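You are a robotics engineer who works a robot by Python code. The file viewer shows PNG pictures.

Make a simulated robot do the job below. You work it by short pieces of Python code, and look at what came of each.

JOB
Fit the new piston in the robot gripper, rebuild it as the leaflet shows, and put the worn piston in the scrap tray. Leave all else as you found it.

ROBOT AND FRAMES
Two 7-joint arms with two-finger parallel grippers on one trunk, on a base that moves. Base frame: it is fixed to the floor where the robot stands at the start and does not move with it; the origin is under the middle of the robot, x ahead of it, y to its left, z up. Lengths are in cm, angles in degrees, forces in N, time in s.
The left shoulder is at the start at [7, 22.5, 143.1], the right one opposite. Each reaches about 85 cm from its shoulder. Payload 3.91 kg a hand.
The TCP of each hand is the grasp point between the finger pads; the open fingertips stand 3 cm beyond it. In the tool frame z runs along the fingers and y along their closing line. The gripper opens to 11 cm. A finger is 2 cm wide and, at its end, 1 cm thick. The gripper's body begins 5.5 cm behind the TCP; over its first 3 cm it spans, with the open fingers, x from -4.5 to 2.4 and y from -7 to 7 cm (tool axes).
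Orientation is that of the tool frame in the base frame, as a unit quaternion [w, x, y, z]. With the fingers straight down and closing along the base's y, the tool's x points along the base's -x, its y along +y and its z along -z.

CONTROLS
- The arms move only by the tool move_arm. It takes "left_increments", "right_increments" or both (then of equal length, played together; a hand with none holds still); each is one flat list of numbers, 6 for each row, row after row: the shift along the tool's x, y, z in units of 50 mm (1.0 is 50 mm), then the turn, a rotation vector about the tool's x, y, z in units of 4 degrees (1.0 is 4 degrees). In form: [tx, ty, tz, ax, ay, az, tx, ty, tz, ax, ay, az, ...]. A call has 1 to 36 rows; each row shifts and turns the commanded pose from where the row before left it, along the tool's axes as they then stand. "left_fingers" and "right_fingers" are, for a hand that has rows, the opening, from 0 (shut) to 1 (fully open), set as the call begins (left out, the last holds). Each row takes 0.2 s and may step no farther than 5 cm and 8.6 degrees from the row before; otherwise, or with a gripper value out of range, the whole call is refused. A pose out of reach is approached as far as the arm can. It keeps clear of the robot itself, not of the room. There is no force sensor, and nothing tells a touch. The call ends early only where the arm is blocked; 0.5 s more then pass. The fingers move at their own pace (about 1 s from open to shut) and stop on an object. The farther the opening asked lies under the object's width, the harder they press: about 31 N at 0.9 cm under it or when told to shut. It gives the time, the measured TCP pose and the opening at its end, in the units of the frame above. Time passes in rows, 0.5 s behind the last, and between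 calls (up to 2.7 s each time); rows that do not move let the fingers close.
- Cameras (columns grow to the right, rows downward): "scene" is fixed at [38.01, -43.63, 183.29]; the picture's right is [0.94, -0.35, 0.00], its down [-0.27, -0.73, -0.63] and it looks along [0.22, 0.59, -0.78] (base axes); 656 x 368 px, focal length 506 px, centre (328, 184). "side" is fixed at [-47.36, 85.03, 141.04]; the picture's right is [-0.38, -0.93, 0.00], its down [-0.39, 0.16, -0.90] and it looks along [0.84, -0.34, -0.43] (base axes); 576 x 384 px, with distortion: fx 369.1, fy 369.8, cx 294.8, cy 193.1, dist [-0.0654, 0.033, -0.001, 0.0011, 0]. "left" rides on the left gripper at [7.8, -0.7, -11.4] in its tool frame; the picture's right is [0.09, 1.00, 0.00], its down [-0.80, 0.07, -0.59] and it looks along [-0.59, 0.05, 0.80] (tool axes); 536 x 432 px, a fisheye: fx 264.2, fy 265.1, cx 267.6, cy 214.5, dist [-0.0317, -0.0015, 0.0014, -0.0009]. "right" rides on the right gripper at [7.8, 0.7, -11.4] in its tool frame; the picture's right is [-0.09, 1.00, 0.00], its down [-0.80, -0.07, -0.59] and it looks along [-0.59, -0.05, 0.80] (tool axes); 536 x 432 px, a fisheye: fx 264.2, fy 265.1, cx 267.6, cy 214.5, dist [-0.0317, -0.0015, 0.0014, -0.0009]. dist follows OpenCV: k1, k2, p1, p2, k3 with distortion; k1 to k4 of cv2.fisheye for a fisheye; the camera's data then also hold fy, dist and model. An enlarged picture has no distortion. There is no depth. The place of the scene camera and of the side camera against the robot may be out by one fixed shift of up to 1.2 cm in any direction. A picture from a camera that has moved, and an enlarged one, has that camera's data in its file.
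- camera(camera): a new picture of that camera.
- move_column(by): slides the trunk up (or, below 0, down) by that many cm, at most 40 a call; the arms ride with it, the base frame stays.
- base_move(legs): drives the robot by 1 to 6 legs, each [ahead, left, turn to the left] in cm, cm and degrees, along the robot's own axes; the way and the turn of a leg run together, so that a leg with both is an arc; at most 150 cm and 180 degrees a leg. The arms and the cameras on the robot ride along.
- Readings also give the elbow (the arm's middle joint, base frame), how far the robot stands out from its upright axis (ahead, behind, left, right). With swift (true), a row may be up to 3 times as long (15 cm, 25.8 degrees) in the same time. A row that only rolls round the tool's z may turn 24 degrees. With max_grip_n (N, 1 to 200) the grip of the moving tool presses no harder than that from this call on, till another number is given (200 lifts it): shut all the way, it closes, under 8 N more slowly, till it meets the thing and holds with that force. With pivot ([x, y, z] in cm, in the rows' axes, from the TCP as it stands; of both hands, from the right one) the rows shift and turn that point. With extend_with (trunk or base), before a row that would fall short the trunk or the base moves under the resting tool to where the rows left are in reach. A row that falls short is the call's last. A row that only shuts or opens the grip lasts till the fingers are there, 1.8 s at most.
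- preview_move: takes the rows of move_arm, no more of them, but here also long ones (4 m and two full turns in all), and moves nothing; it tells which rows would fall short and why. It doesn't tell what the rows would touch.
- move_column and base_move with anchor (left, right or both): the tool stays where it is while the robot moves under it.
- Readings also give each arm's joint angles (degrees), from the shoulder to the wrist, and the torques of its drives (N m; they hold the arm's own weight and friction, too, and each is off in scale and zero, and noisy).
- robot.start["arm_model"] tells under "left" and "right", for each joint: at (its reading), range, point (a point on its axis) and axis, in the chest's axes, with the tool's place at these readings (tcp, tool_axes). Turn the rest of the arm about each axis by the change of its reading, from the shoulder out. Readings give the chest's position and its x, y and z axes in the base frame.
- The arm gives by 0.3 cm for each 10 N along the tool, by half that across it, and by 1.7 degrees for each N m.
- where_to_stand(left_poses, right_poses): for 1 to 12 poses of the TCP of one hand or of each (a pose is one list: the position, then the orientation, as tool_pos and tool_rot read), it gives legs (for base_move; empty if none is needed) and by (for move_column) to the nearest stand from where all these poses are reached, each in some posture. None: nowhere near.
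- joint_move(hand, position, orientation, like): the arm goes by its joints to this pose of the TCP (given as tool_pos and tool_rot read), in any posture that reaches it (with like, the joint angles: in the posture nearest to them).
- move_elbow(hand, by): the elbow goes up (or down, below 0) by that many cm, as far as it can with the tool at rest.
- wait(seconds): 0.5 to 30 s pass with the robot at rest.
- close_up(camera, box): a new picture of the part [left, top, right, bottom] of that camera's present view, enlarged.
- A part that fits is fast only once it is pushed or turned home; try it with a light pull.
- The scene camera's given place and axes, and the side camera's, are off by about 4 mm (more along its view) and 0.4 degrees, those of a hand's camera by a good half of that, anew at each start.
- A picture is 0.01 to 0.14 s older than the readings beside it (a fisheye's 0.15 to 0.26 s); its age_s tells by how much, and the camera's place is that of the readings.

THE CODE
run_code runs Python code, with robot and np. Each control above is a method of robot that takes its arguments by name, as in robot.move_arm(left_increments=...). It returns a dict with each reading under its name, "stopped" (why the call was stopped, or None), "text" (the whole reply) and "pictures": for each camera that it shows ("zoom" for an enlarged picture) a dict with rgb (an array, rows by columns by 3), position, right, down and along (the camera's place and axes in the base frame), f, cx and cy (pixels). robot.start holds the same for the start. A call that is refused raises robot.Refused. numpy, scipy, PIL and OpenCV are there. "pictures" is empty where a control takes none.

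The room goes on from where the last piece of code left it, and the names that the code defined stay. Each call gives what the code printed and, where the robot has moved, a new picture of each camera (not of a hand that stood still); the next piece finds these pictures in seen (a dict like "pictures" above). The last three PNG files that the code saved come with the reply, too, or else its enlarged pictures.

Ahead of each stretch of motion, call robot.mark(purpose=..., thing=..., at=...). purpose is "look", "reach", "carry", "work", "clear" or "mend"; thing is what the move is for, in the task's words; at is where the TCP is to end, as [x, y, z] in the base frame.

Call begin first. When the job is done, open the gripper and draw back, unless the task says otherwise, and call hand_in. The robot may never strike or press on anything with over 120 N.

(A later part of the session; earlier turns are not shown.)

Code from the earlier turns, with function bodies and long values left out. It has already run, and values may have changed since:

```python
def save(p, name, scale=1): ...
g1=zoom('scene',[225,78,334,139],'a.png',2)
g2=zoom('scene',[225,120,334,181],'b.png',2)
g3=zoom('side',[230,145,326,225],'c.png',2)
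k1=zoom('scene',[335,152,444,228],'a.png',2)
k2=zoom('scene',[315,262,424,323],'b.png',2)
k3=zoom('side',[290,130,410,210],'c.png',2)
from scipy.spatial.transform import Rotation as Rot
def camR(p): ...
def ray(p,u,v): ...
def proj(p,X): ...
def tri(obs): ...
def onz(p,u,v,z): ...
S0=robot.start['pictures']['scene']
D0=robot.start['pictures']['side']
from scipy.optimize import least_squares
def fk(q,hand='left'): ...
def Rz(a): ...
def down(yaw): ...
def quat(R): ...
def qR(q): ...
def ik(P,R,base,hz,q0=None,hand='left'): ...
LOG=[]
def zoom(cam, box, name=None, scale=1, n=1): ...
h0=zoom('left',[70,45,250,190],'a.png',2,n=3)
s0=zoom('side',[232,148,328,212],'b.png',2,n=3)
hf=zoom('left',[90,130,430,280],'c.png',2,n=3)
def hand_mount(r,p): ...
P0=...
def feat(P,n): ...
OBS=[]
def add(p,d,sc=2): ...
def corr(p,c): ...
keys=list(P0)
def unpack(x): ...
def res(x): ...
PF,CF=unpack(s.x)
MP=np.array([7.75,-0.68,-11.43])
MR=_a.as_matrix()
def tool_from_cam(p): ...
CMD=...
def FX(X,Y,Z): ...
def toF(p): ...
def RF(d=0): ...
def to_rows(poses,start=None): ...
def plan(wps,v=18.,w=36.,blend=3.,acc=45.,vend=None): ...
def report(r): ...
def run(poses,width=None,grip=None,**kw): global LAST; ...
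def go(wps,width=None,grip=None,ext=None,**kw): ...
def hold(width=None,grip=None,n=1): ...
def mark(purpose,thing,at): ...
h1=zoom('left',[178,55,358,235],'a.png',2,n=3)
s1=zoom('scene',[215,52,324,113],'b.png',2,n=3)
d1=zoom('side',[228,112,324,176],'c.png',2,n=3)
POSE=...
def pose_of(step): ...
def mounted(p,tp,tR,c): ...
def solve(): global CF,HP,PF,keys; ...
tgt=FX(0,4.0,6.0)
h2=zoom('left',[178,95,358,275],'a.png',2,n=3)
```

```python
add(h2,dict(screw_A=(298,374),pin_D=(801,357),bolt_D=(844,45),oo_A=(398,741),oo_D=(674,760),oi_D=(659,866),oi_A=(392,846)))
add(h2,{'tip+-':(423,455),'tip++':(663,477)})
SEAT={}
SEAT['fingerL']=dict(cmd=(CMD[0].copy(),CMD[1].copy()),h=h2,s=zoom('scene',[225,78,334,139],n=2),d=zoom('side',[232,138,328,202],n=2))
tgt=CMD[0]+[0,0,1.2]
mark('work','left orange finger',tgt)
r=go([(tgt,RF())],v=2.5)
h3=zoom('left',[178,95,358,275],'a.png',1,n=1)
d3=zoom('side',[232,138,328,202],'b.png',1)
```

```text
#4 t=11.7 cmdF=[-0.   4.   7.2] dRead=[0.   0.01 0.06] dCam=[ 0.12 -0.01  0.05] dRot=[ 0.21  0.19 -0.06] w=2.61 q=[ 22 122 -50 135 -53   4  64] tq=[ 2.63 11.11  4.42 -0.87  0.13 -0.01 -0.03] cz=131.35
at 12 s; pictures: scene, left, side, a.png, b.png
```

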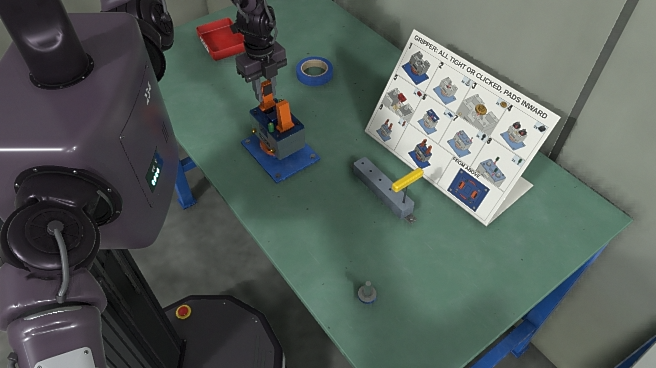

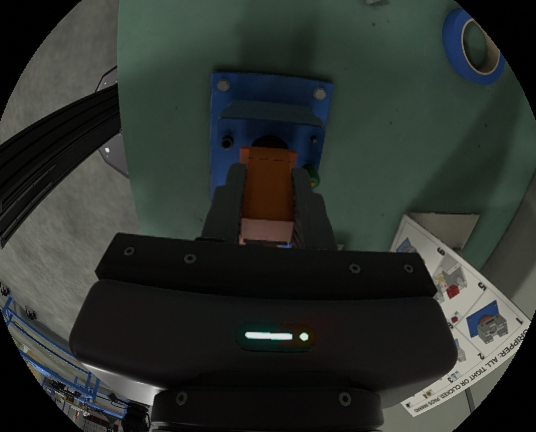

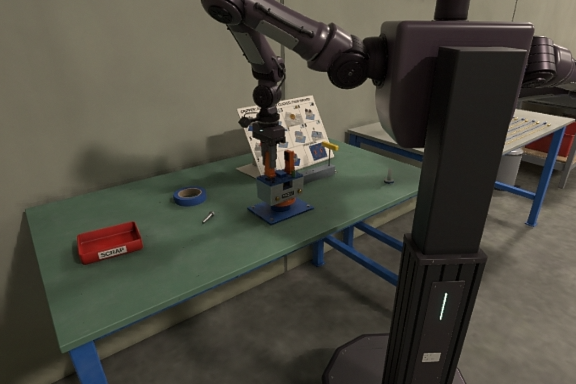

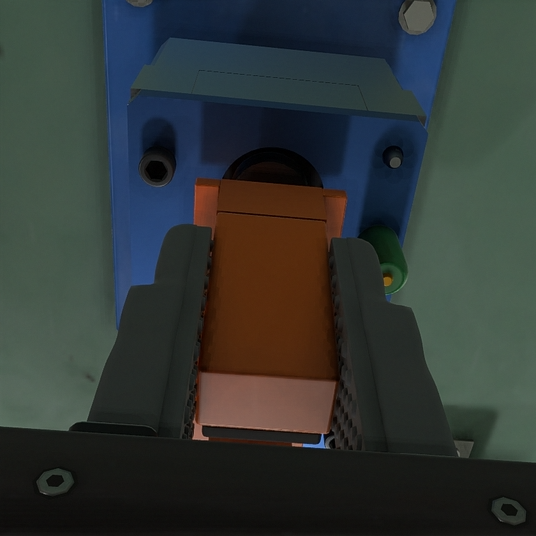

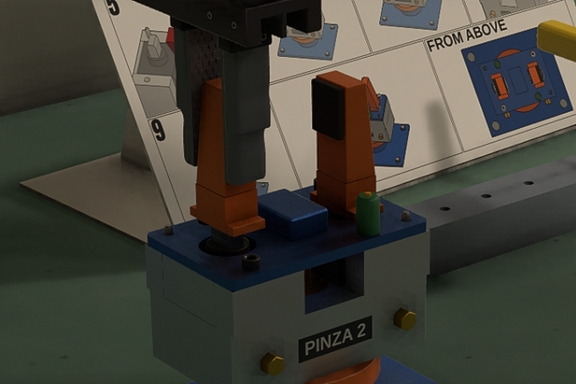

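```python
solve()
def C(p):
    if p['cam']!='left': return corr(p,CF[p['cam']])
    if 'pose' in p: return mounted(p,*p['pose'],CF['left'])
    return mounted(p,*(HP[p['step']][:2] if p['step'] in HP else pose_of(p['step'])[:2]),CF['left'])
def T2(*obs,sc=2):
    X,e=tri([(C(p),u/sc,v/sc) for p,u,v in obs]); return toF(X),e
def onZ(p,u,v,Z,sc=2): return toF(onz(C(p),u/sc,v/sc,PF['fz']+Z))
def onplane(p,u,v,axis,val,sc=2):
    o,d=ray(C(p),u/sc,v/sc); o=toF(o); d=Rz(PF['yaw']).T@d; return o+d*(val-o[axis])/d[axis]
print('speck',T2((h0,362,662),(g2,119,490)))
print('speck',T2((h0,569,338),(g3,7,648)),T2((h1,86,297),(h0,569,338)),T2((h1,911,70),(hf,490,451),(s1,426,464)), T2((hf,605,296),(s1,644,268)))
print('plate corner',onplane(g2,1148,457,1,-9),onplane(g2,1146,476,1,-9),onplane(g3,509,757,0,-7),onplane(g3,282,600,1,9),onplane(g3,282,616,1,9))
print('flange bottom',onplane(g1,673,656,0,-2.0),onplane(g1,672,638,0,-2.0),onplane(s0,468,394,0,-2),onplane(s0,528,374,0,-2))
print('cover thick',onplane(g2,800,178,1,-6.6),onplane(g2,800,160,1,-6.6))
print('block',T2((k1,661,362),(s0,1057,246)),T2((k1,564,269),(s0,972,272)),T2((k1,474,183),(s0,889,297)),T2((k1,793,487),(k3,374,344)))
print('piston',T2((k2,643,260),(k3,957,374)),T2((k2,628,381),(k3,946,475)))
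print({k:toF(v[0]) for k,v in HP.items()})
```

```text
{'fx': 57.43, 'fy': 48.03, 'fz': 94.07, 'yaw': 16.69, 'sx': 3.24, 'sy': 4.81, 'sh': 0.5, 'gx': 3.31, 'gy': 2.9, 'gh': 2.2, 'px': 3.28, 'py': 5.6, 'ph': 0.4, 'bx': 5.5, 'by': 7.5, 'bz': -11.04, 'ox': 1.31, 'oy1': 3.01, 'oy2': 4.34, 'oh': 7.58, 'cx': 4.1, 'cy': 6.6, 'tx': 0.93, 'tz': 3.0, 'tw': 0.11} {'scene': array([ 0.  ,  0.57,  0.42, -0.14, -0.24,  0.06]), 'side': array([-0.1 ,  0.6 ,  0.61, -0.12, -0.11,  0.04]), 'left': array([ 0.01, -0.06, -0.39,  0.15, -0.17, -0.25])} 0.7747796938545111
{0: array([ 0.  ,  0.01,  0.01, -0.  , -0.12, -0.04]), 1: array([ 0.02, -0.06, -0.03,  0.02, -0.01, -0.01]), 3: array([-0.03,  0.04,  0.03,  0.08,  0.13,  0.04])}
side 0 oo_C [3.73 1.1 ]
side 1 oo_B [-2.7  -0.81]
left 3 oo_D [2.72 0.28]
speck (array([-10.6 ,  -4.32,  -3.43]), [4.02, 4.02])
speck (array([-5.6 , 17.62, -0.23]), [8.0, 8.0]) (array([-11.29,   4.59, -11.68]), [0.01, 0.01]) (array([ 4.97, 11.73,  2.36]), [0.52, 5.39, 5.34]) (array([ 8.85, 18.36, -2.34]), [0.26, 0.26])
plate corner [  6.91  -9.   -11.62] [  6.84  -9.   -12.21] [ -7.     8.97 -11.66] [  6.72   9.   -11.49] [  6.79   9.   -12.16]
flange bottom [-2.   -5.12  0.23] [-2.   -5.16  0.78] [-2.    5.    0.18] [-2.    3.06  0.23]
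cover thick [ 0.05 -6.6  -0.62] [ 0.09 -6.6  -0.12]
block (array([ 12.96, -29.69,  -8.85]), [0.01, 0.01]) (array([ 12.99, -25.89,  -8.85]), [0.01, 0.01]) (array([ 13.  , -22.27,  -8.83]), [0.01, 0.01]) (array([ 12.93, -34.67,  -8.84]), [0.04, 0.04])
piston (array([ -8.41, -46.99,  -6.77]), [0.04, 0.04]) (array([ -8.44, -47.02, -11.24]), [0.04, 0.04])
{0: array([ 7.58, 17.27, 18.94]), 1: array([ 0.28,  3.39, 12.69]), 3: array([-0.01,  4.1 ,  6.05])}
at 12 s; pictures: none, as the robot has not moved
```

```python
ZT=-12.2
PARK={}
tgt=FX(0,21,ZT+5.8)
mark('carry','left orange finger',tgt)
go([(FX(0,4,10.5),RF(),10),(FX(0,19,10.5),RF()),(FX(0,21,-4.5),RF()),(tgt,RF(),3)],blend=[1.2,6,1])
PARK['fingerL']=(CMD[0].copy(),CMD[1].copy())
h4=zoom('left',[178,95,358,275],'a.png',1,n=1)
def zat(cam,X,name=None,scale=1,w=None,n=1):
    base={'scene':S0,'side':D0}.get(cam)
    if cam=='left':
        c=mounted(dict(robot.start['pictures']['left']),CMD[0],CMD[1],CF['left']); w=w or 90; h=w
    else:
        c=corr(base,CF[cam]); w=w or (109.3 if cam=='scene' else 96); h=w*(368/656 if cam=='scene' else 384/576)
    u,v=proj(c,X)[0]
    return zoom(cam,[int(round(u-w/2)),int(round(v-h/2)),int(round(u-w/2))+int(round(w)),int(round(v-h/2))+int(round(h))],name,scale,n)
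d4=zat('side',FX(0,21,ZT+3),'b.png')
s4=zat('scene',FX(0,3,0),'c.png',2,n=2)
```

```text
#5 t=15.1 cmdF=[ 0.  21.  -6.4] dRead=[-0.1  -0.04  0.23] dCam=[0.05 0.05 0.25] dRot=[ 0.17  0.22 -0.06] w=2.61 q=[ 26 113 -91 108 -25   4  34] tq=[-0.84 13.33  2.45 -1.16  0.05 -0.25 -0.04] cz=131.35
at 15 s; pictures: scene, left, side, a.png, b.png, c.png
```

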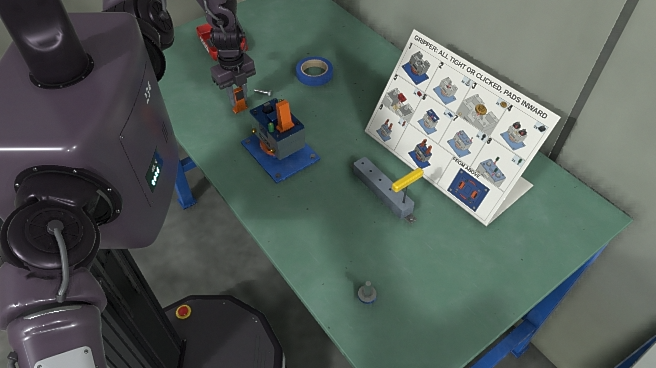

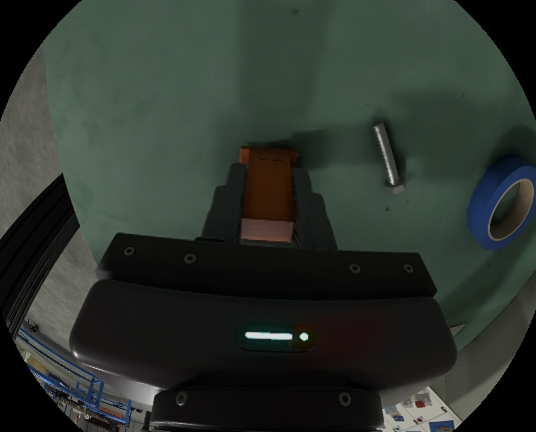

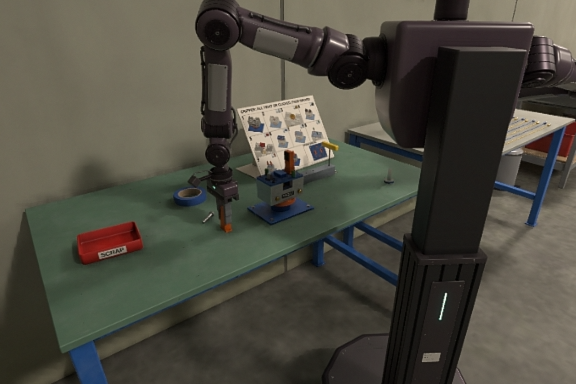

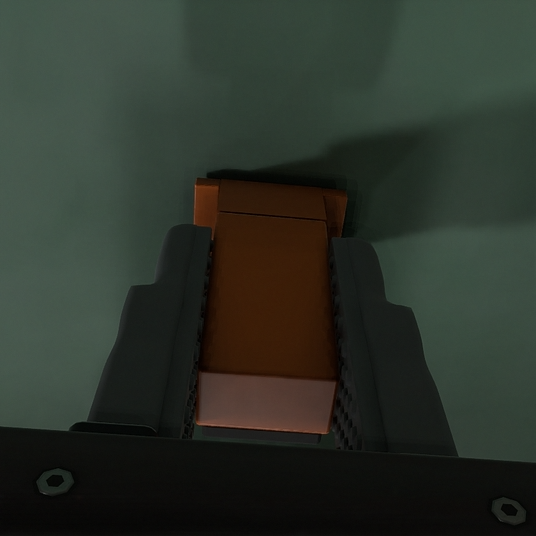

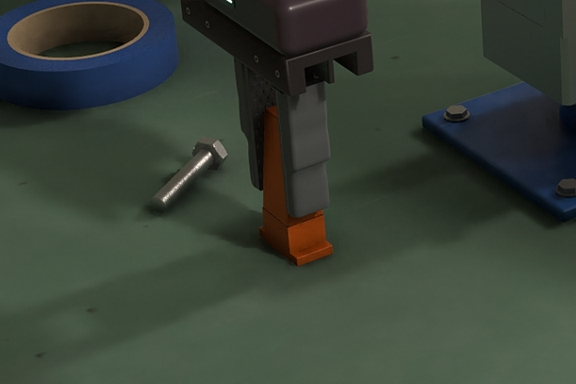

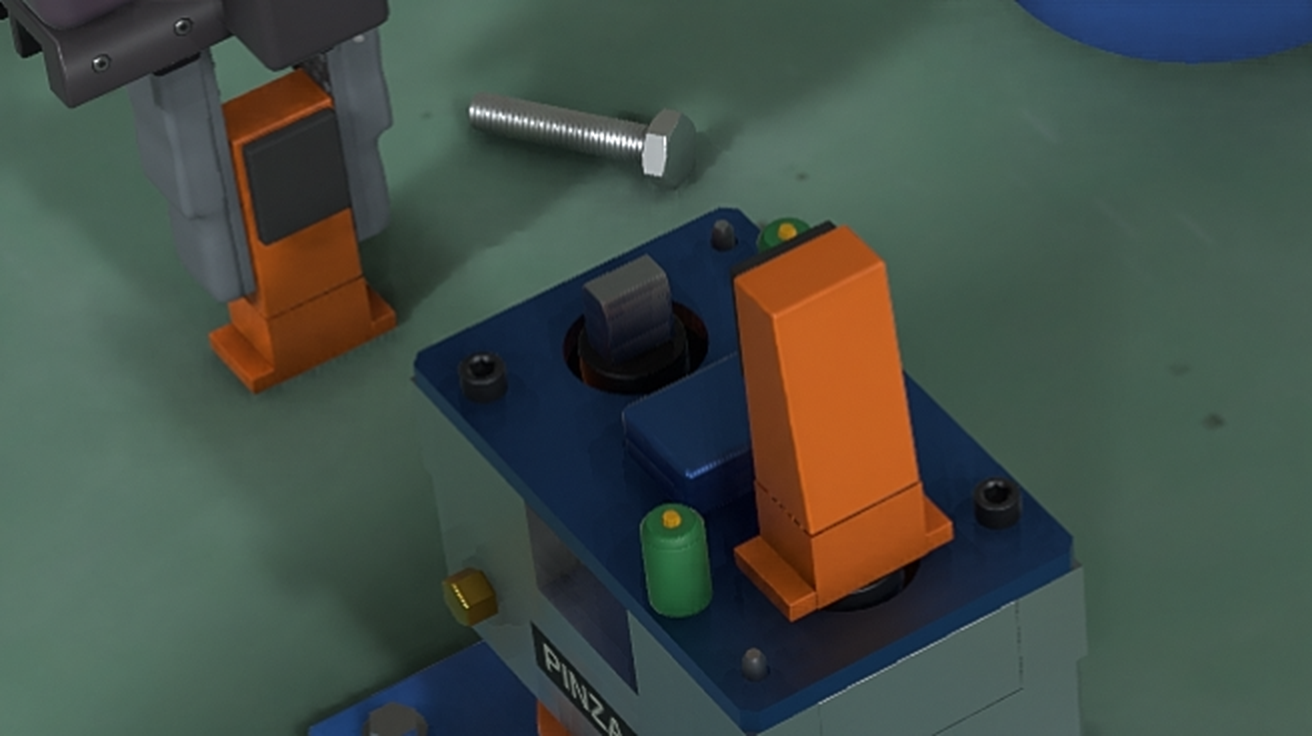

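```python
print('foot',T2((s4,254,394),(d4,664,512)))
mark('clear','left orange finger',FX(0,21,-1))
hold(width=4.6)
tgt=FX(0,-4,6.0)
mark('reach','right orange finger',tgt)
go([(FX(0,21,12.5),RF()),(FX(0,-4,12.5),RF()),(FX(0,-4,10),RF(),10),(tgt,RF(),8)],blend=[8,1.2,1])
h5=zoom('left',[178,55,358,235],'a.png',2,n=2)
```

```text
foot (array([ -2.04,  20.03, -12.34]), [0.02, 0.02])
#6 t=15.8 cmdF=[ 0.  21.  -6.4] dRead=[ 0.02 -0.01  0.2 ] dCam=[ 0.02 -0.06  0.02] dRot=[ 0.16  0.15 -0.05] w=4.63 q=[ 26 112 -91 108 -25   4  34] tq=[-1.22 13.83  2.91 -0.94  0.09 -0.01 -0.08] cz=131.34 
#7 t=20.0 cmdF=[-0. -4.  6.] dRead=[-0.03 -0.01 -0.01] dCam=[-0.12 -0.02 -0.04] dRot=[ 0.29  0.17 -0.07] w=4.63 q=[  3 103 -20 134 -68  -2  77] tq=[ 4.64 11.18  5.29  0.72  0.02 -0.07  0.03] cz=130.96
at 20 s; pictures: scene, left, side, a.png
```

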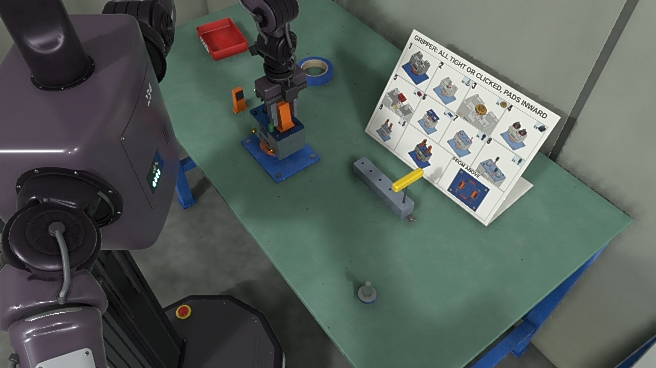

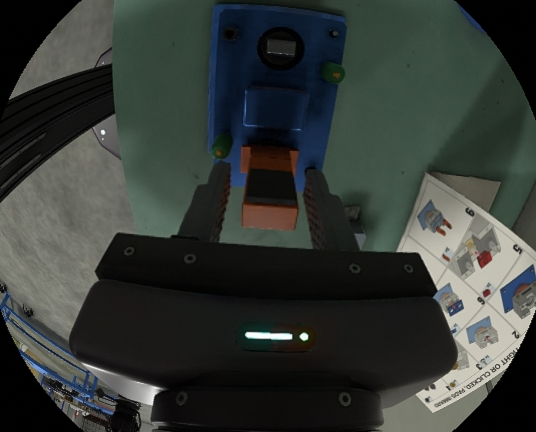

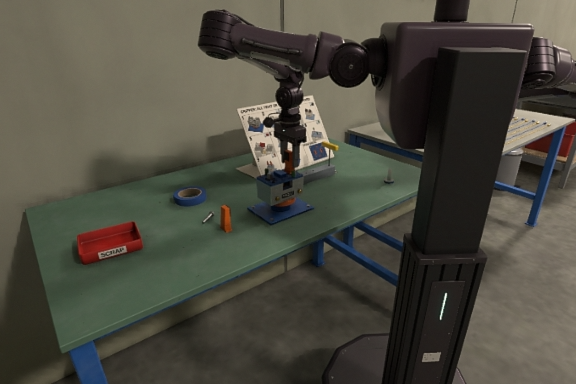

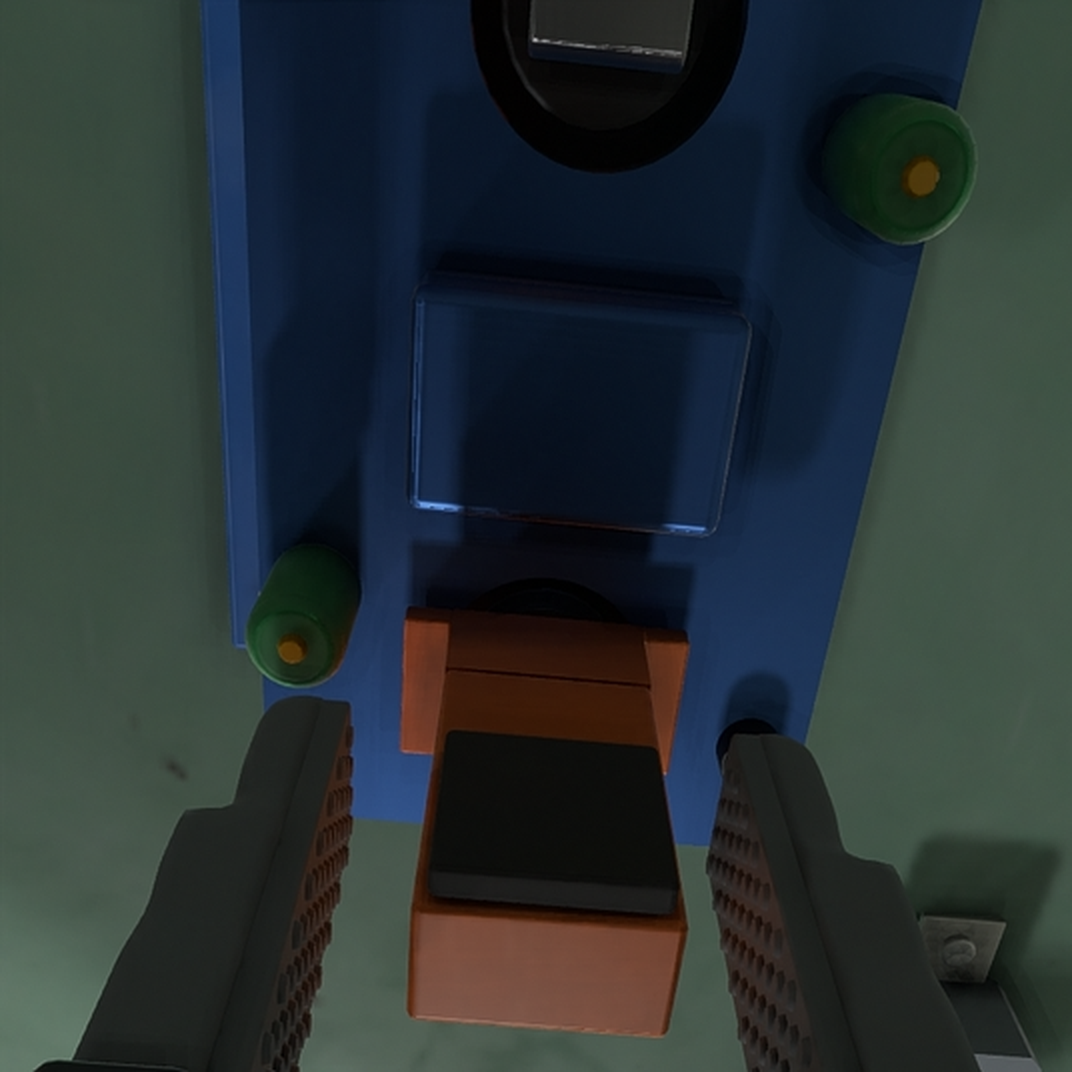

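```python
add(h5,dict(green_C=(291,650),green_D=(922,178),oi_C=(413,906),oi_B=(687,928),oo_B=(668,1036),oo_C=(408,1017)))
hold(width=0)
SEAT['fingerR']=dict(cmd=(CMD[0].copy(),CMD[1].copy()),h=zoom('left',[178,95,358,275],n=2),h2=zoom('left',[178,0,358,180],n=2),s=zoom('scene',[225,78,334,139],n=2),d=zoom('side',[232,138,328,202],n=2))
tgt=FX(0,-4,7.2)
mark('work','right orange finger',tgt)
go([(tgt,RF())],v=2.5)
h6=zoom('left',[178,95,358,275],n=1)
save(np.hstack([SEAT['fingerR']['h']['rgb'],h6['rgb']]),'a.png')
```

```text
#8 t=21.6 cmdF=[-0. -4.  6.] dRead=[-0.19 -0.28  0.08] dCam=[-0.08 -0.24  0.03] dRot=[-0.01 -0.19 -0.02] w=2.66 q=[  3 104 -21 134 -68  -2  77] tq=[ 4.23 10.97  5.    1.09 -0.21  0.27  0.04] cz=130.96 
#9 t=22.6 cmdF=[-0.  -4.   7.2] dRead=[-0.19 -0.03 -0.01] dCam=[-0.11 -0.08 -0.06] dRot=[-0.06 -0.16 -0.04] w=2.66 q=[  5 105 -21 135 -68   0  78] tq=[ 4.39 10.09  5.41  0.06  0.03 -0.1  -0.05] cz=130.96
at 23 s; pictures: scene, left, side, a.png
```

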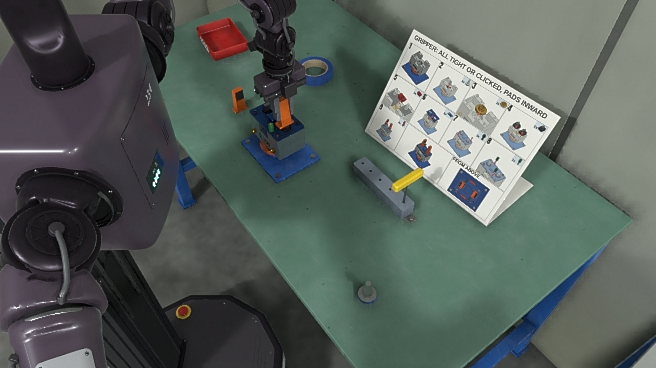

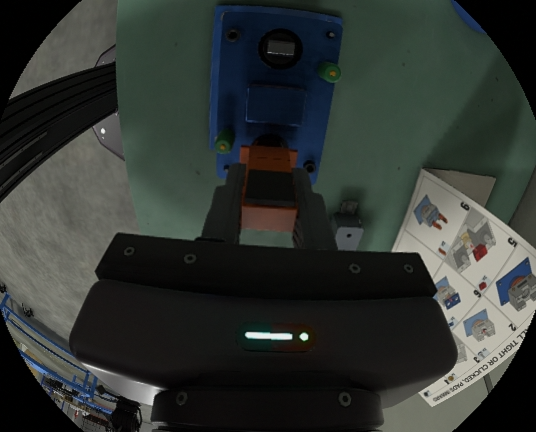

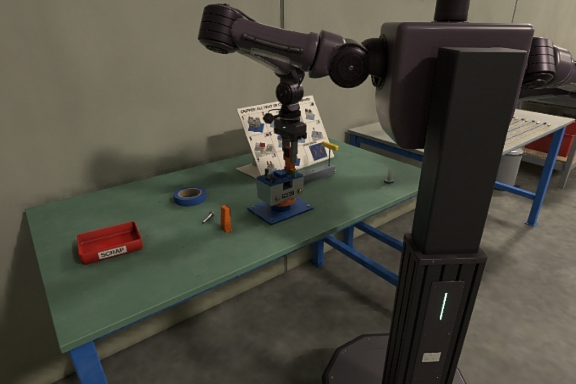

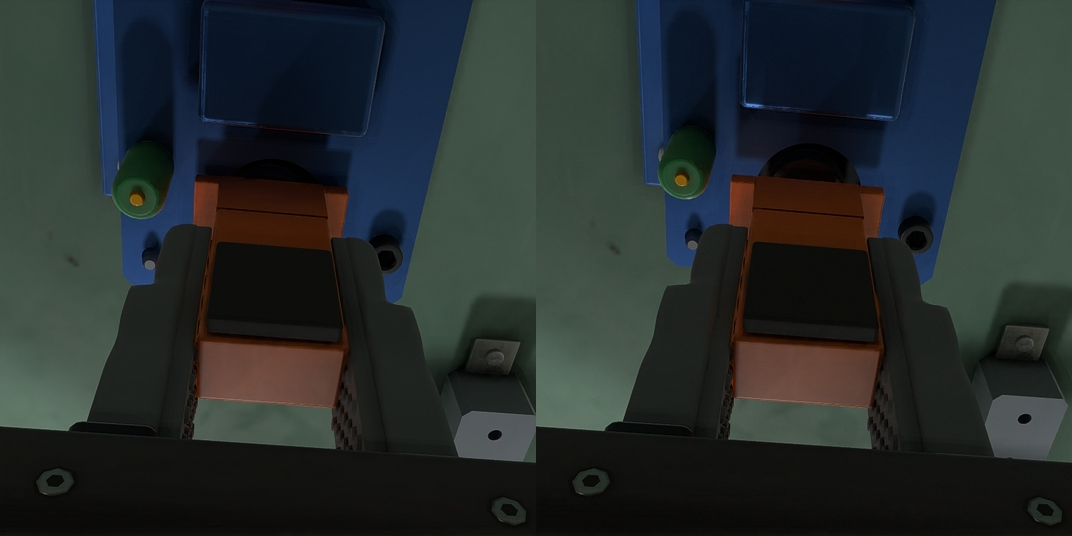

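```python
def RF(d=0,t=0): return Rz(PF['yaw']+d)@Rot.from_euler('x',-t,degrees=True).as_matrix()@down(-90)
def at(pt,R,zt): return np.array(pt)-R[:,2]*zt     # TCP such that tool-axis point zt lies at pt
tgt=FX(0,15,ZT+5.75)
mark('carry','right orange finger',tgt)
go([(FX(0,-4,10.5),RF(),10),(FX(0,15,10.5),RF()),(FX(0,15,-4.5),RF()),(tgt,RF(),3)],blend=[1.2,3.5,1])
PARK['fingerR']=(CMD[0].copy(),CMD[1].copy())
mark('clear','right orange finger',FX(0,15,-1))
hold(width=4.6)
R=RF(0,15); tgt=at(FX(3.3,2.9,1.3),R,2.3)+[0,0,2.5]
mark('reach','far green sensor',tgt)
go([(FX(0,15,0.),RF()),(FX(1,14,8.),RF(0,5)),(tgt+[0,0,1.8],R),(tgt,R,8)],blend=[1,3,1])
h7=zoom('left',[198,70,338,210],'a.png',2,n=2)
s7=zat('scene',FX(0,0,1),'b.png',2,n=2)
```

```text
#10 t=26.8 cmdF=[ 0.   15.   -6.45] dRead=[-0.11 -0.07  0.15] dCam=[-0.05  0.01 -0.  ] dRot=[-0.06 -0.11 -0.06] w=2.66 q=[ 22 110 -82 114 -30  -2  41] tq=[ 0.51 13.21  3.63  0.9   0.02  0.03  0.01] cz=130.95 
#11 t=27.6 cmdF=[ 0.   15.   -6.45] dRead=[-0.   -0.05  0.1 ] dCam=[ 0.04 -0.1  -0.13] dRot=[ 0.02 -0.07 -0.14] w=4.64 q=[ 22 110 -82 114 -30  -2  41] tq=[ 0.32 13.83  3.42 -0.16  0.08  0.   -0.02] cz=130.95 
#12 t=30.3 cmdF=[3.3  3.5  6.02] dRead=[-0.19 -0.07  0.07] dCam=[-0.01 -0.15 -0.03] dRot=[ 0.25 -0.09 -0.07] w=4.64 q=[ 30 121 -64 127 -39  14  53] tq=[ 1.45 11.81  5.01 -0.32  0.49  0.04 -0.1 ] cz=130.95
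at 30 s; pictures: scene, left, side, a.png, b.png
```

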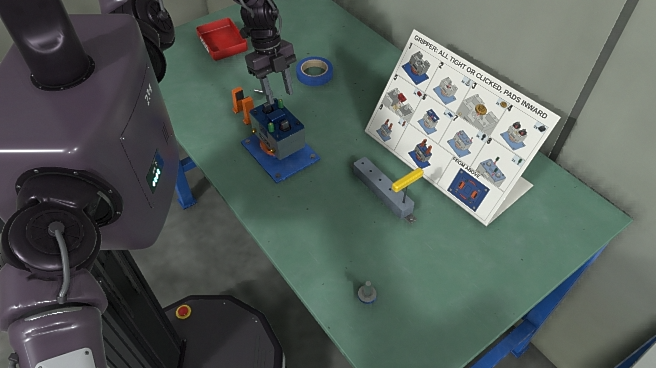

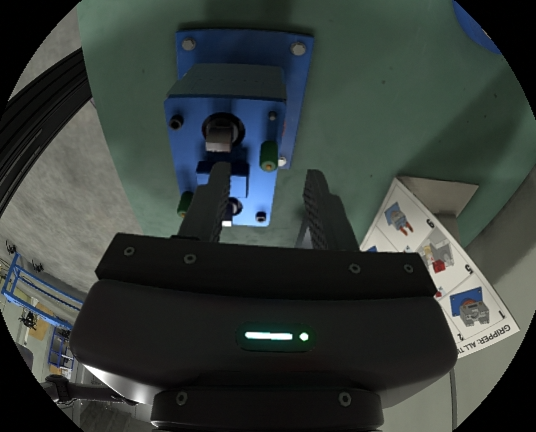

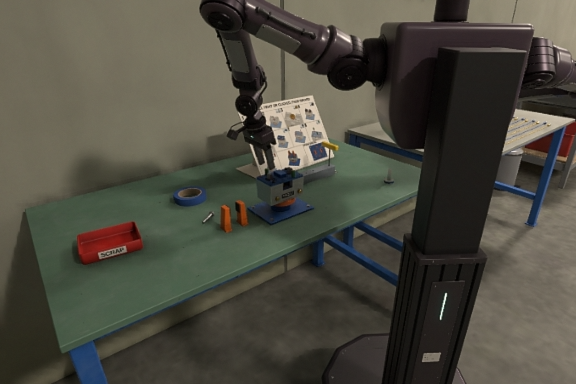

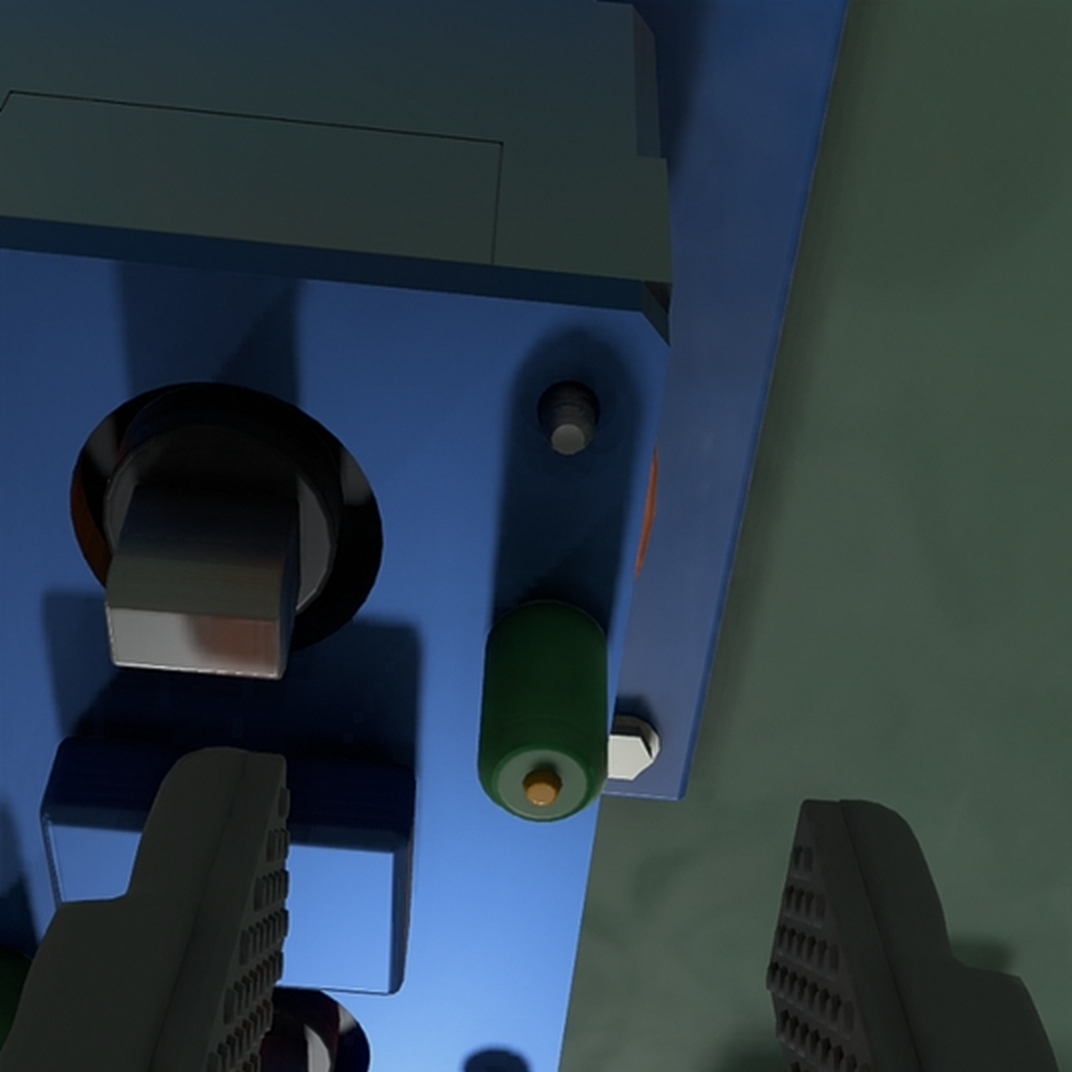

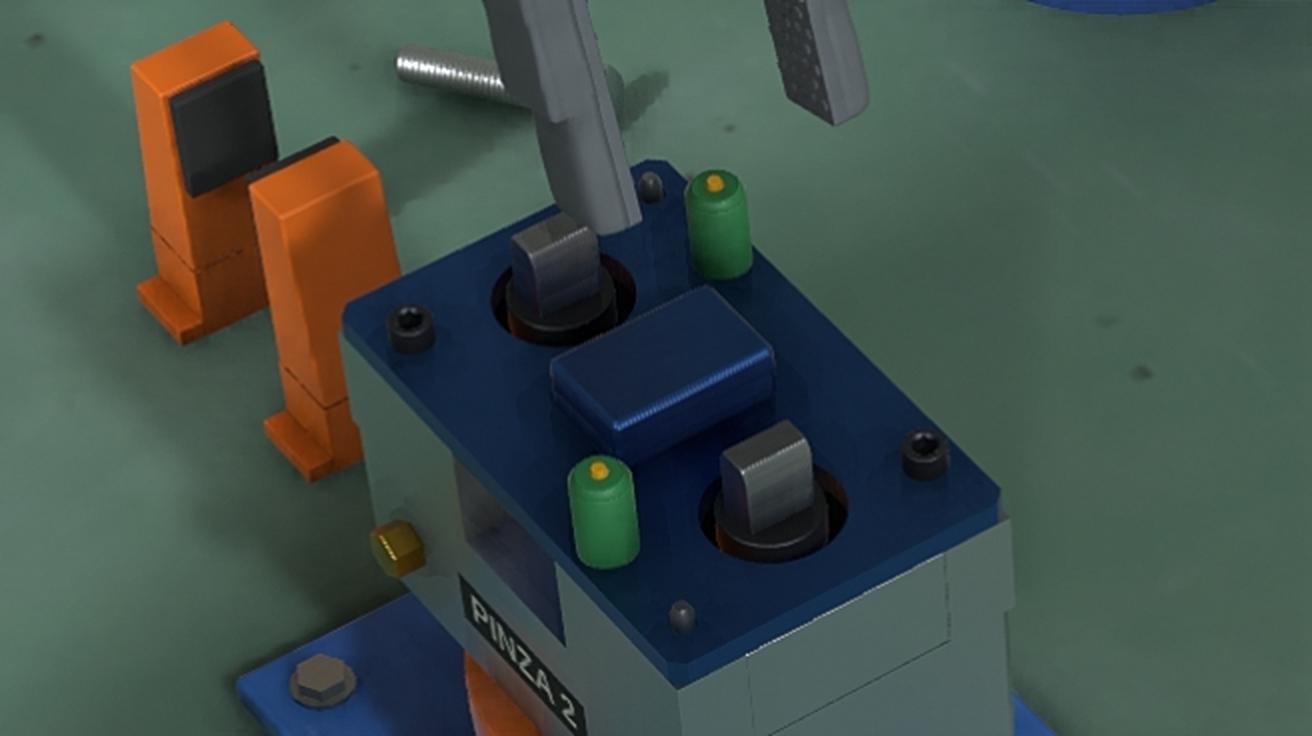

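```python
add(h7,dict(green_D=(541,790),pin_D=(568,438)))
add(h7,{'tip+-':(285,755),'tip++':(803,800)})
add(s7,{'tip-+':(834,126),'tip++':(786,93),'tip--':(642,221),'screw_A':(410,317),'screw_B':(925,442),'green_C':(598,467),'green_D':(714,180),'pin_C':(681,606),'pin_D':(650,177)})
tgt=at(FX(3.3,2.9,1.3),R,2.3)
mark('reach','far green sensor',tgt)
run([(CMD[0],CMD[1])]*2+plan([(tgt,R)],v=4),width=2.3)
hold(width=0)
def snap(name,box=[218,105,318,205]):
    SEAT[name]=dict(cmd=(CMD[0].copy(),CMD[1].copy()),h=zoom('left',box,n=2),h2=zoom('left',[178,40,358,220],n=2),s=zat('scene',FX(0,0,1),n=2),d=zat('side',FX(0,0,0),n=2))
    return SEAT[name]['h']
a=snap('sensorD')
tgt=CMD[0]+[0,0,0.6]
mark('work','far green sensor',tgt)
go([(tgt,R)],v=1.5)
b=zoom('left',[218,105,318,205],n=1)
save(np.hstack([a['rgb'],b['rgb']]),'a.png')
s8=zat('scene',FX(0,0,1),'b.png',1)
```

```text
#13 t=32.4 cmdF=[3.3  3.5  3.52] dRead=[-0.1  -0.28  0.1 ] dCam=[-0.18 -0.17  0.01] dRot=[0.28 0.   0.02] w=2.32 q=[ 28 118 -66 125 -36  12  52] tq=[ 1.67 11.68  4.82  0.09  0.52  0.22 -0.05] cz=130.95 
#14 t=33.1 cmdF=[3.3  3.5  3.52] dRead=[-0.06 -0.34  0.13] dCam=[-0.15 -0.22  0.04] dRot=[ 0.25 -0.03  0.01] w=1.2 q=[ 28 118 -66 125 -37  12  52] tq=[ 1.11 11.51  3.83  0.66  0.06  0.08 -0.01] cz=130.95 
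#15 t=34.0 cmdF=[3.3  3.5  4.12] dRead=[-0.13 -0.16  0.05] dCam=[-0.09 -0.15  0.1 ] dRot=[ 0.42 -0.19 -0.05] w=1.19 q=[ 28 119 -66 125 -37  12  52] tq=[ 1.49 11.07  5.12 -0.04 -0.19  0.42  0.01] cz=131.07
at 34 s; pictures: scene, left, side, a.png, b.png
```

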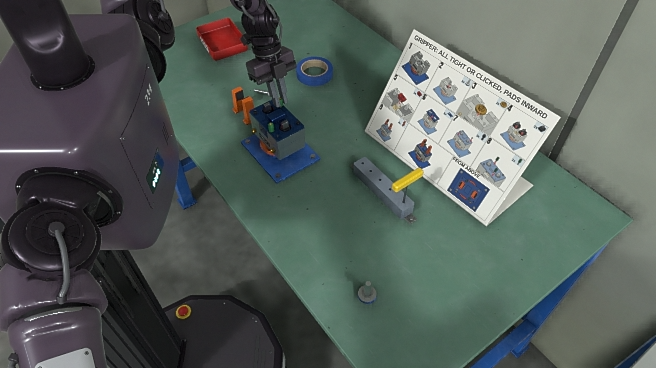

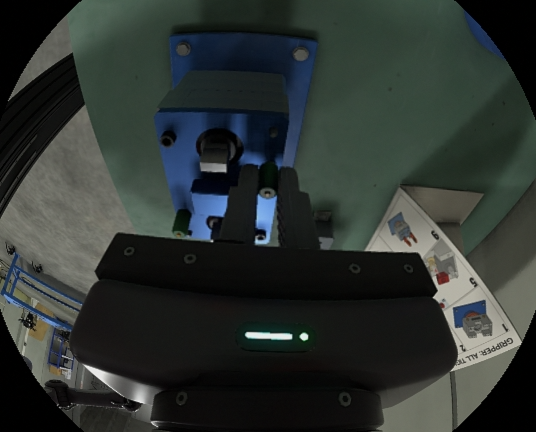

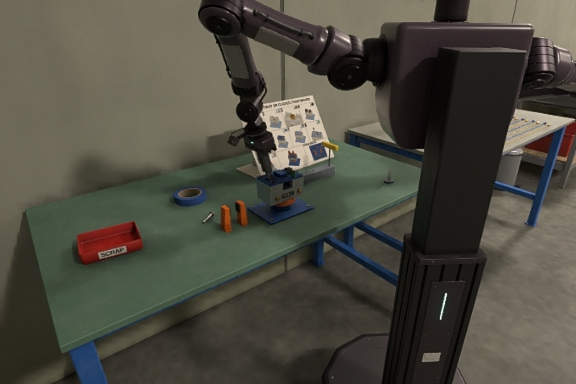

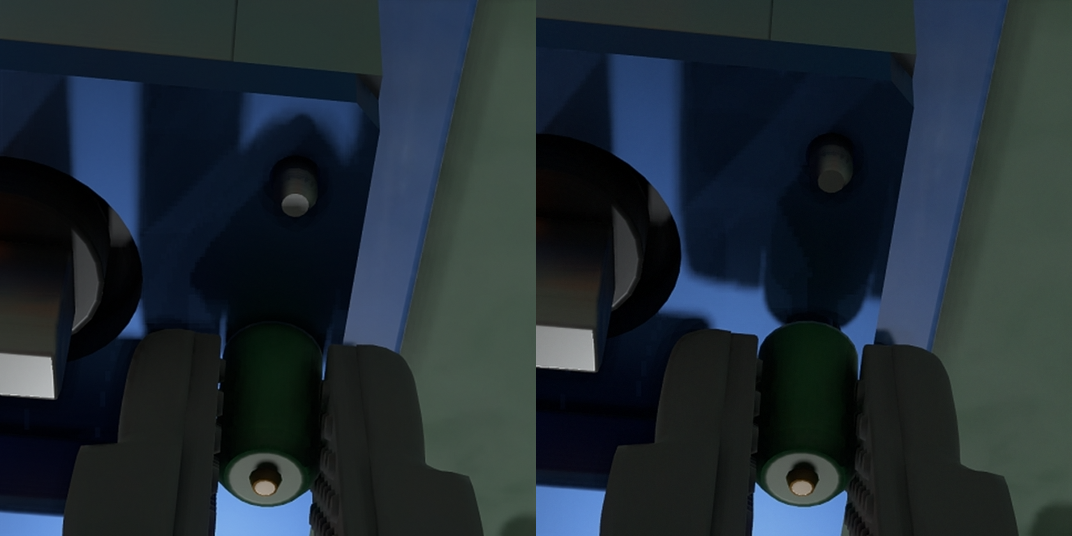

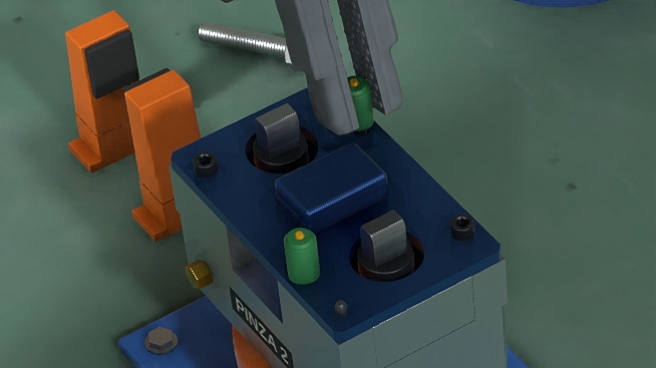

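```python
HOLE={4:(12.96,-29.69),3:(12.99,-25.89),2:(13.0,-22.27),1:(13.0,-18.55)}; ZB=-8.85
tgt=at(FX(*HOLE[4],ZB+1.3+3.0),R,2.3)
mark('carry','far green sensor',tgt)
go([(CMD[0]+[0,0,2.0],R,5),(CMD[0]+[0,0,4.2],R),(FX(13,-22,6.5),R),(tgt+[0,0,2],R),(tgt,R,8)],blend=[0,2,5,1])
h8=zoom('left',[218,105,318,205],'a.png',2,n=2)
s8=zat('scene',FX(13,-29.7,-6),'b.png',2,n=2)
d8=zat('side',FX(13,-29.7,-5),'c.png',2,n=2)
```

```text
#16 t=38.4 cmdF=[ 12.96 -29.09  -2.33] dRead=[ 0.05 -0.15  0.1 ] dCam=[ 0.09 -0.1   0.04] dRot=[ 0.12 -0.17  0.03] w=1.19 q=[ 60  47 -70  81 -70 -13  62] tq=[15.43  4.21  7.57  2.67  0.49  0.12 -0.02] cz=130.98
at 38 s; pictures: scene, left, side, a.png, b.png, c.png
```

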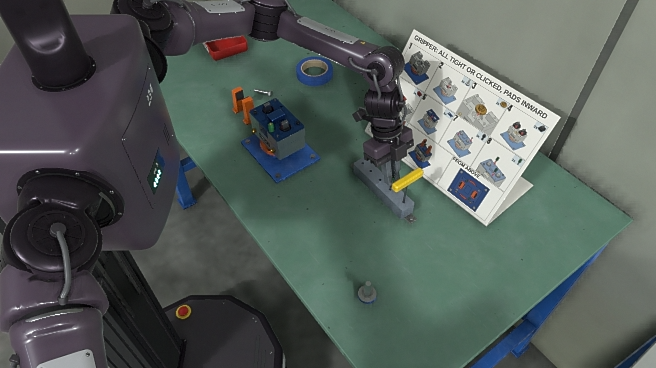

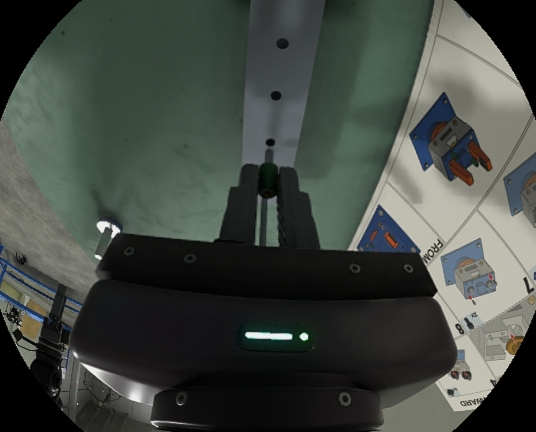

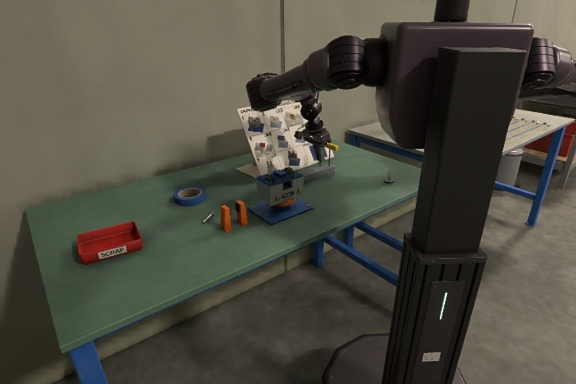

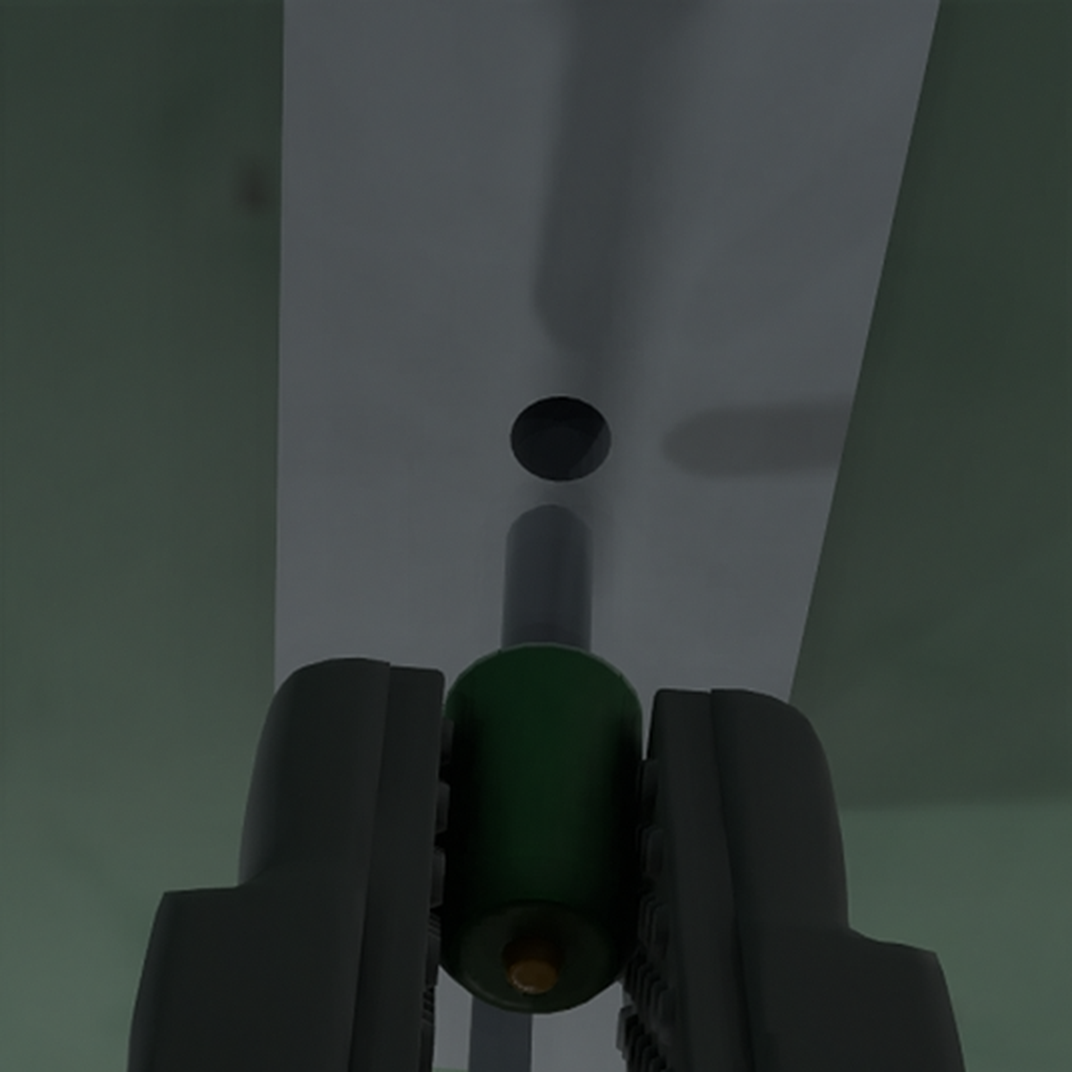

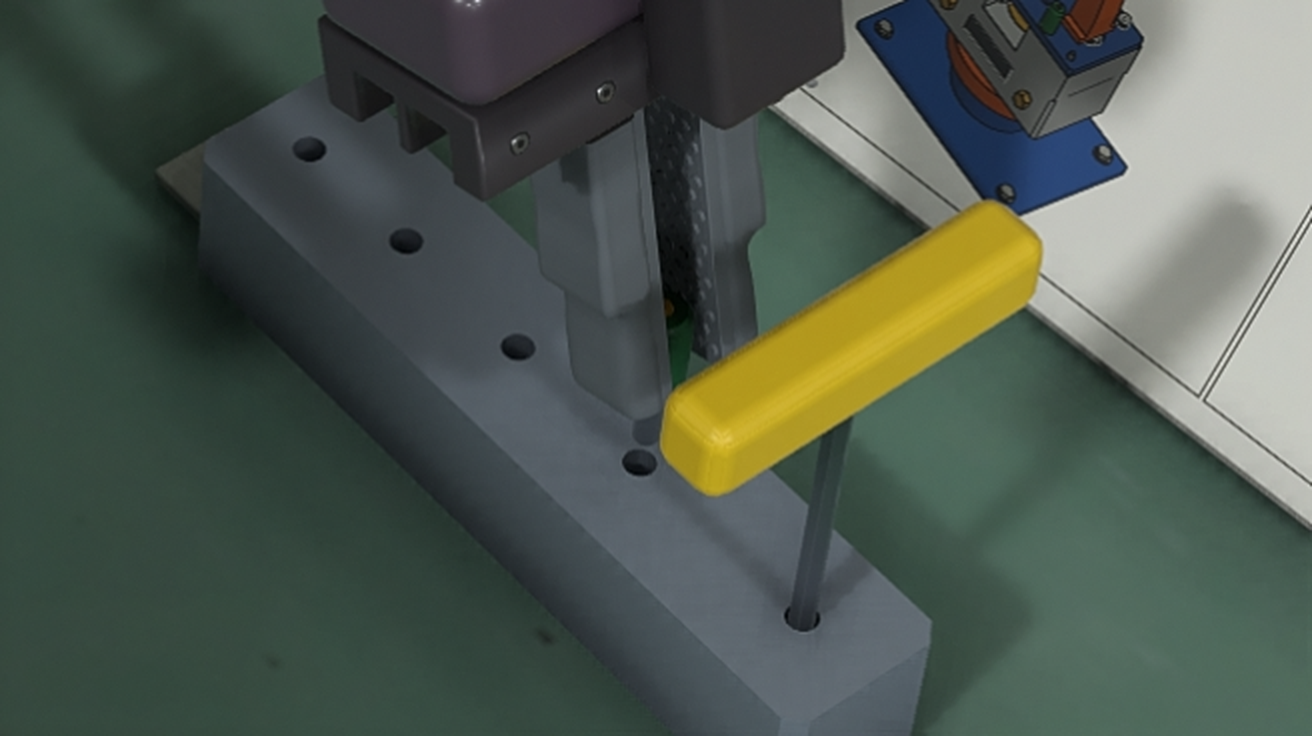

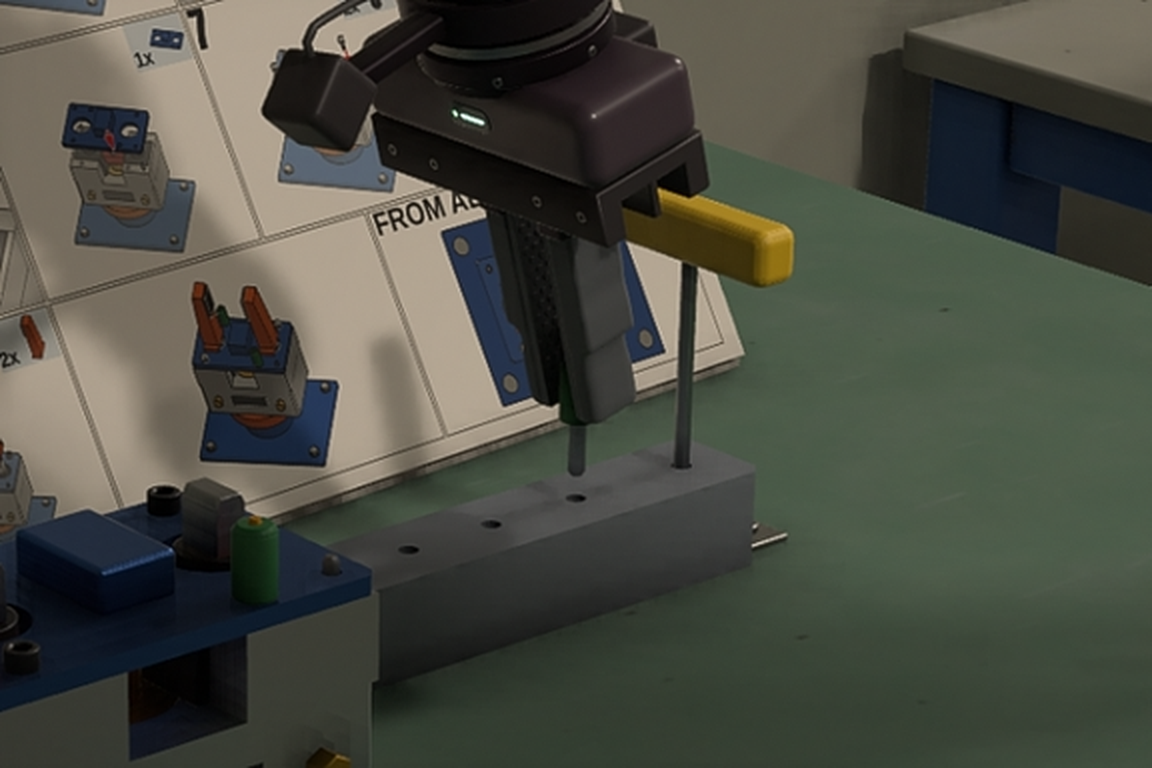

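```python
tip=T2((s8,645.5,433),(d8,576.5,473)); hole=T2((s8,639.5,462),(d8,576,498))
print(tip,hole,tip[0]-hole[0])
print('hand: hole',onZ(h8,560,438,hole[0][2]),'tip',onZ(h8,549,533,tip[0][2]), 'top',onZ(h8,531,975,ZB+3+2.2))
print('hole dia',np.linalg.norm(onZ(h8,511,438,ZB)-onZ(h8,611,438,ZB)),'stem dia',np.linalg.norm(onZ(h8,503,620,ZB+2)-onZ(h8,591,622,ZB+2)))
print('handle end',T2((s8,694,447),(d8,775,256)), 'far', onZ(s8,1005,222,0.85), onZ(s8,700,412,0.85))
```

```text
(array([ 13.03, -29.71,  -7.96]), [0.04, 0.04]) (array([ 12.99, -29.7 ,  -8.86]), [0.03, 0.03]) [ 0.04 -0.01  0.9 ]
hand: hole [ 13.01 -29.63  -8.86] tip [ 12.97 -29.77  -7.96] top [ 12.95 -29.67  -3.65]
hole dia 0.7176596309599886 stem dia 0.5898977197910328
handle end (array([  8.98, -34.64,  -0.31]), [0.01, 0.01]) far [ 16.59 -34.73   0.85] [  8.9  -34.72   0.85]
at 38 s; pictures: none, as the robot has not moved
```

```python
def dF(x,y,z): return Rz(PF['yaw'])@np.array([x,y,z],float)
tgt=CMD[0]+dF(-0.01,0.04,-2.97)
mark('carry','far green sensor',tgt)
go([(CMD[0]+dF(-0.01,0.04,-0.5),R),(tgt,R)],v=3,blend=.2)
PARK['sensorD']=(CMD[0].copy(),CMD[1].copy())
h9=zoom('left',[218,105,318,205],'a.png',1)
d9=zat('side',FX(13,-29.7,-5),'b.png',1)
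```

```text
#17 t=40.2 cmdF=[ 12.95 -29.05  -5.3 ] dRead=[-0.1  -0.07  0.17] dCam=[-0.03 -0.15  0.28] dRot=[ 0.11 -0.14 -0.06] w=1.19 q=[ 58  46 -71  78 -66 -13  59] tq=[14.04  3.54  6.78  2.71  0.52  0.04  0.06] cz=130.99
at 40 s; pictures: scene, left, side, a.png, b.png
```

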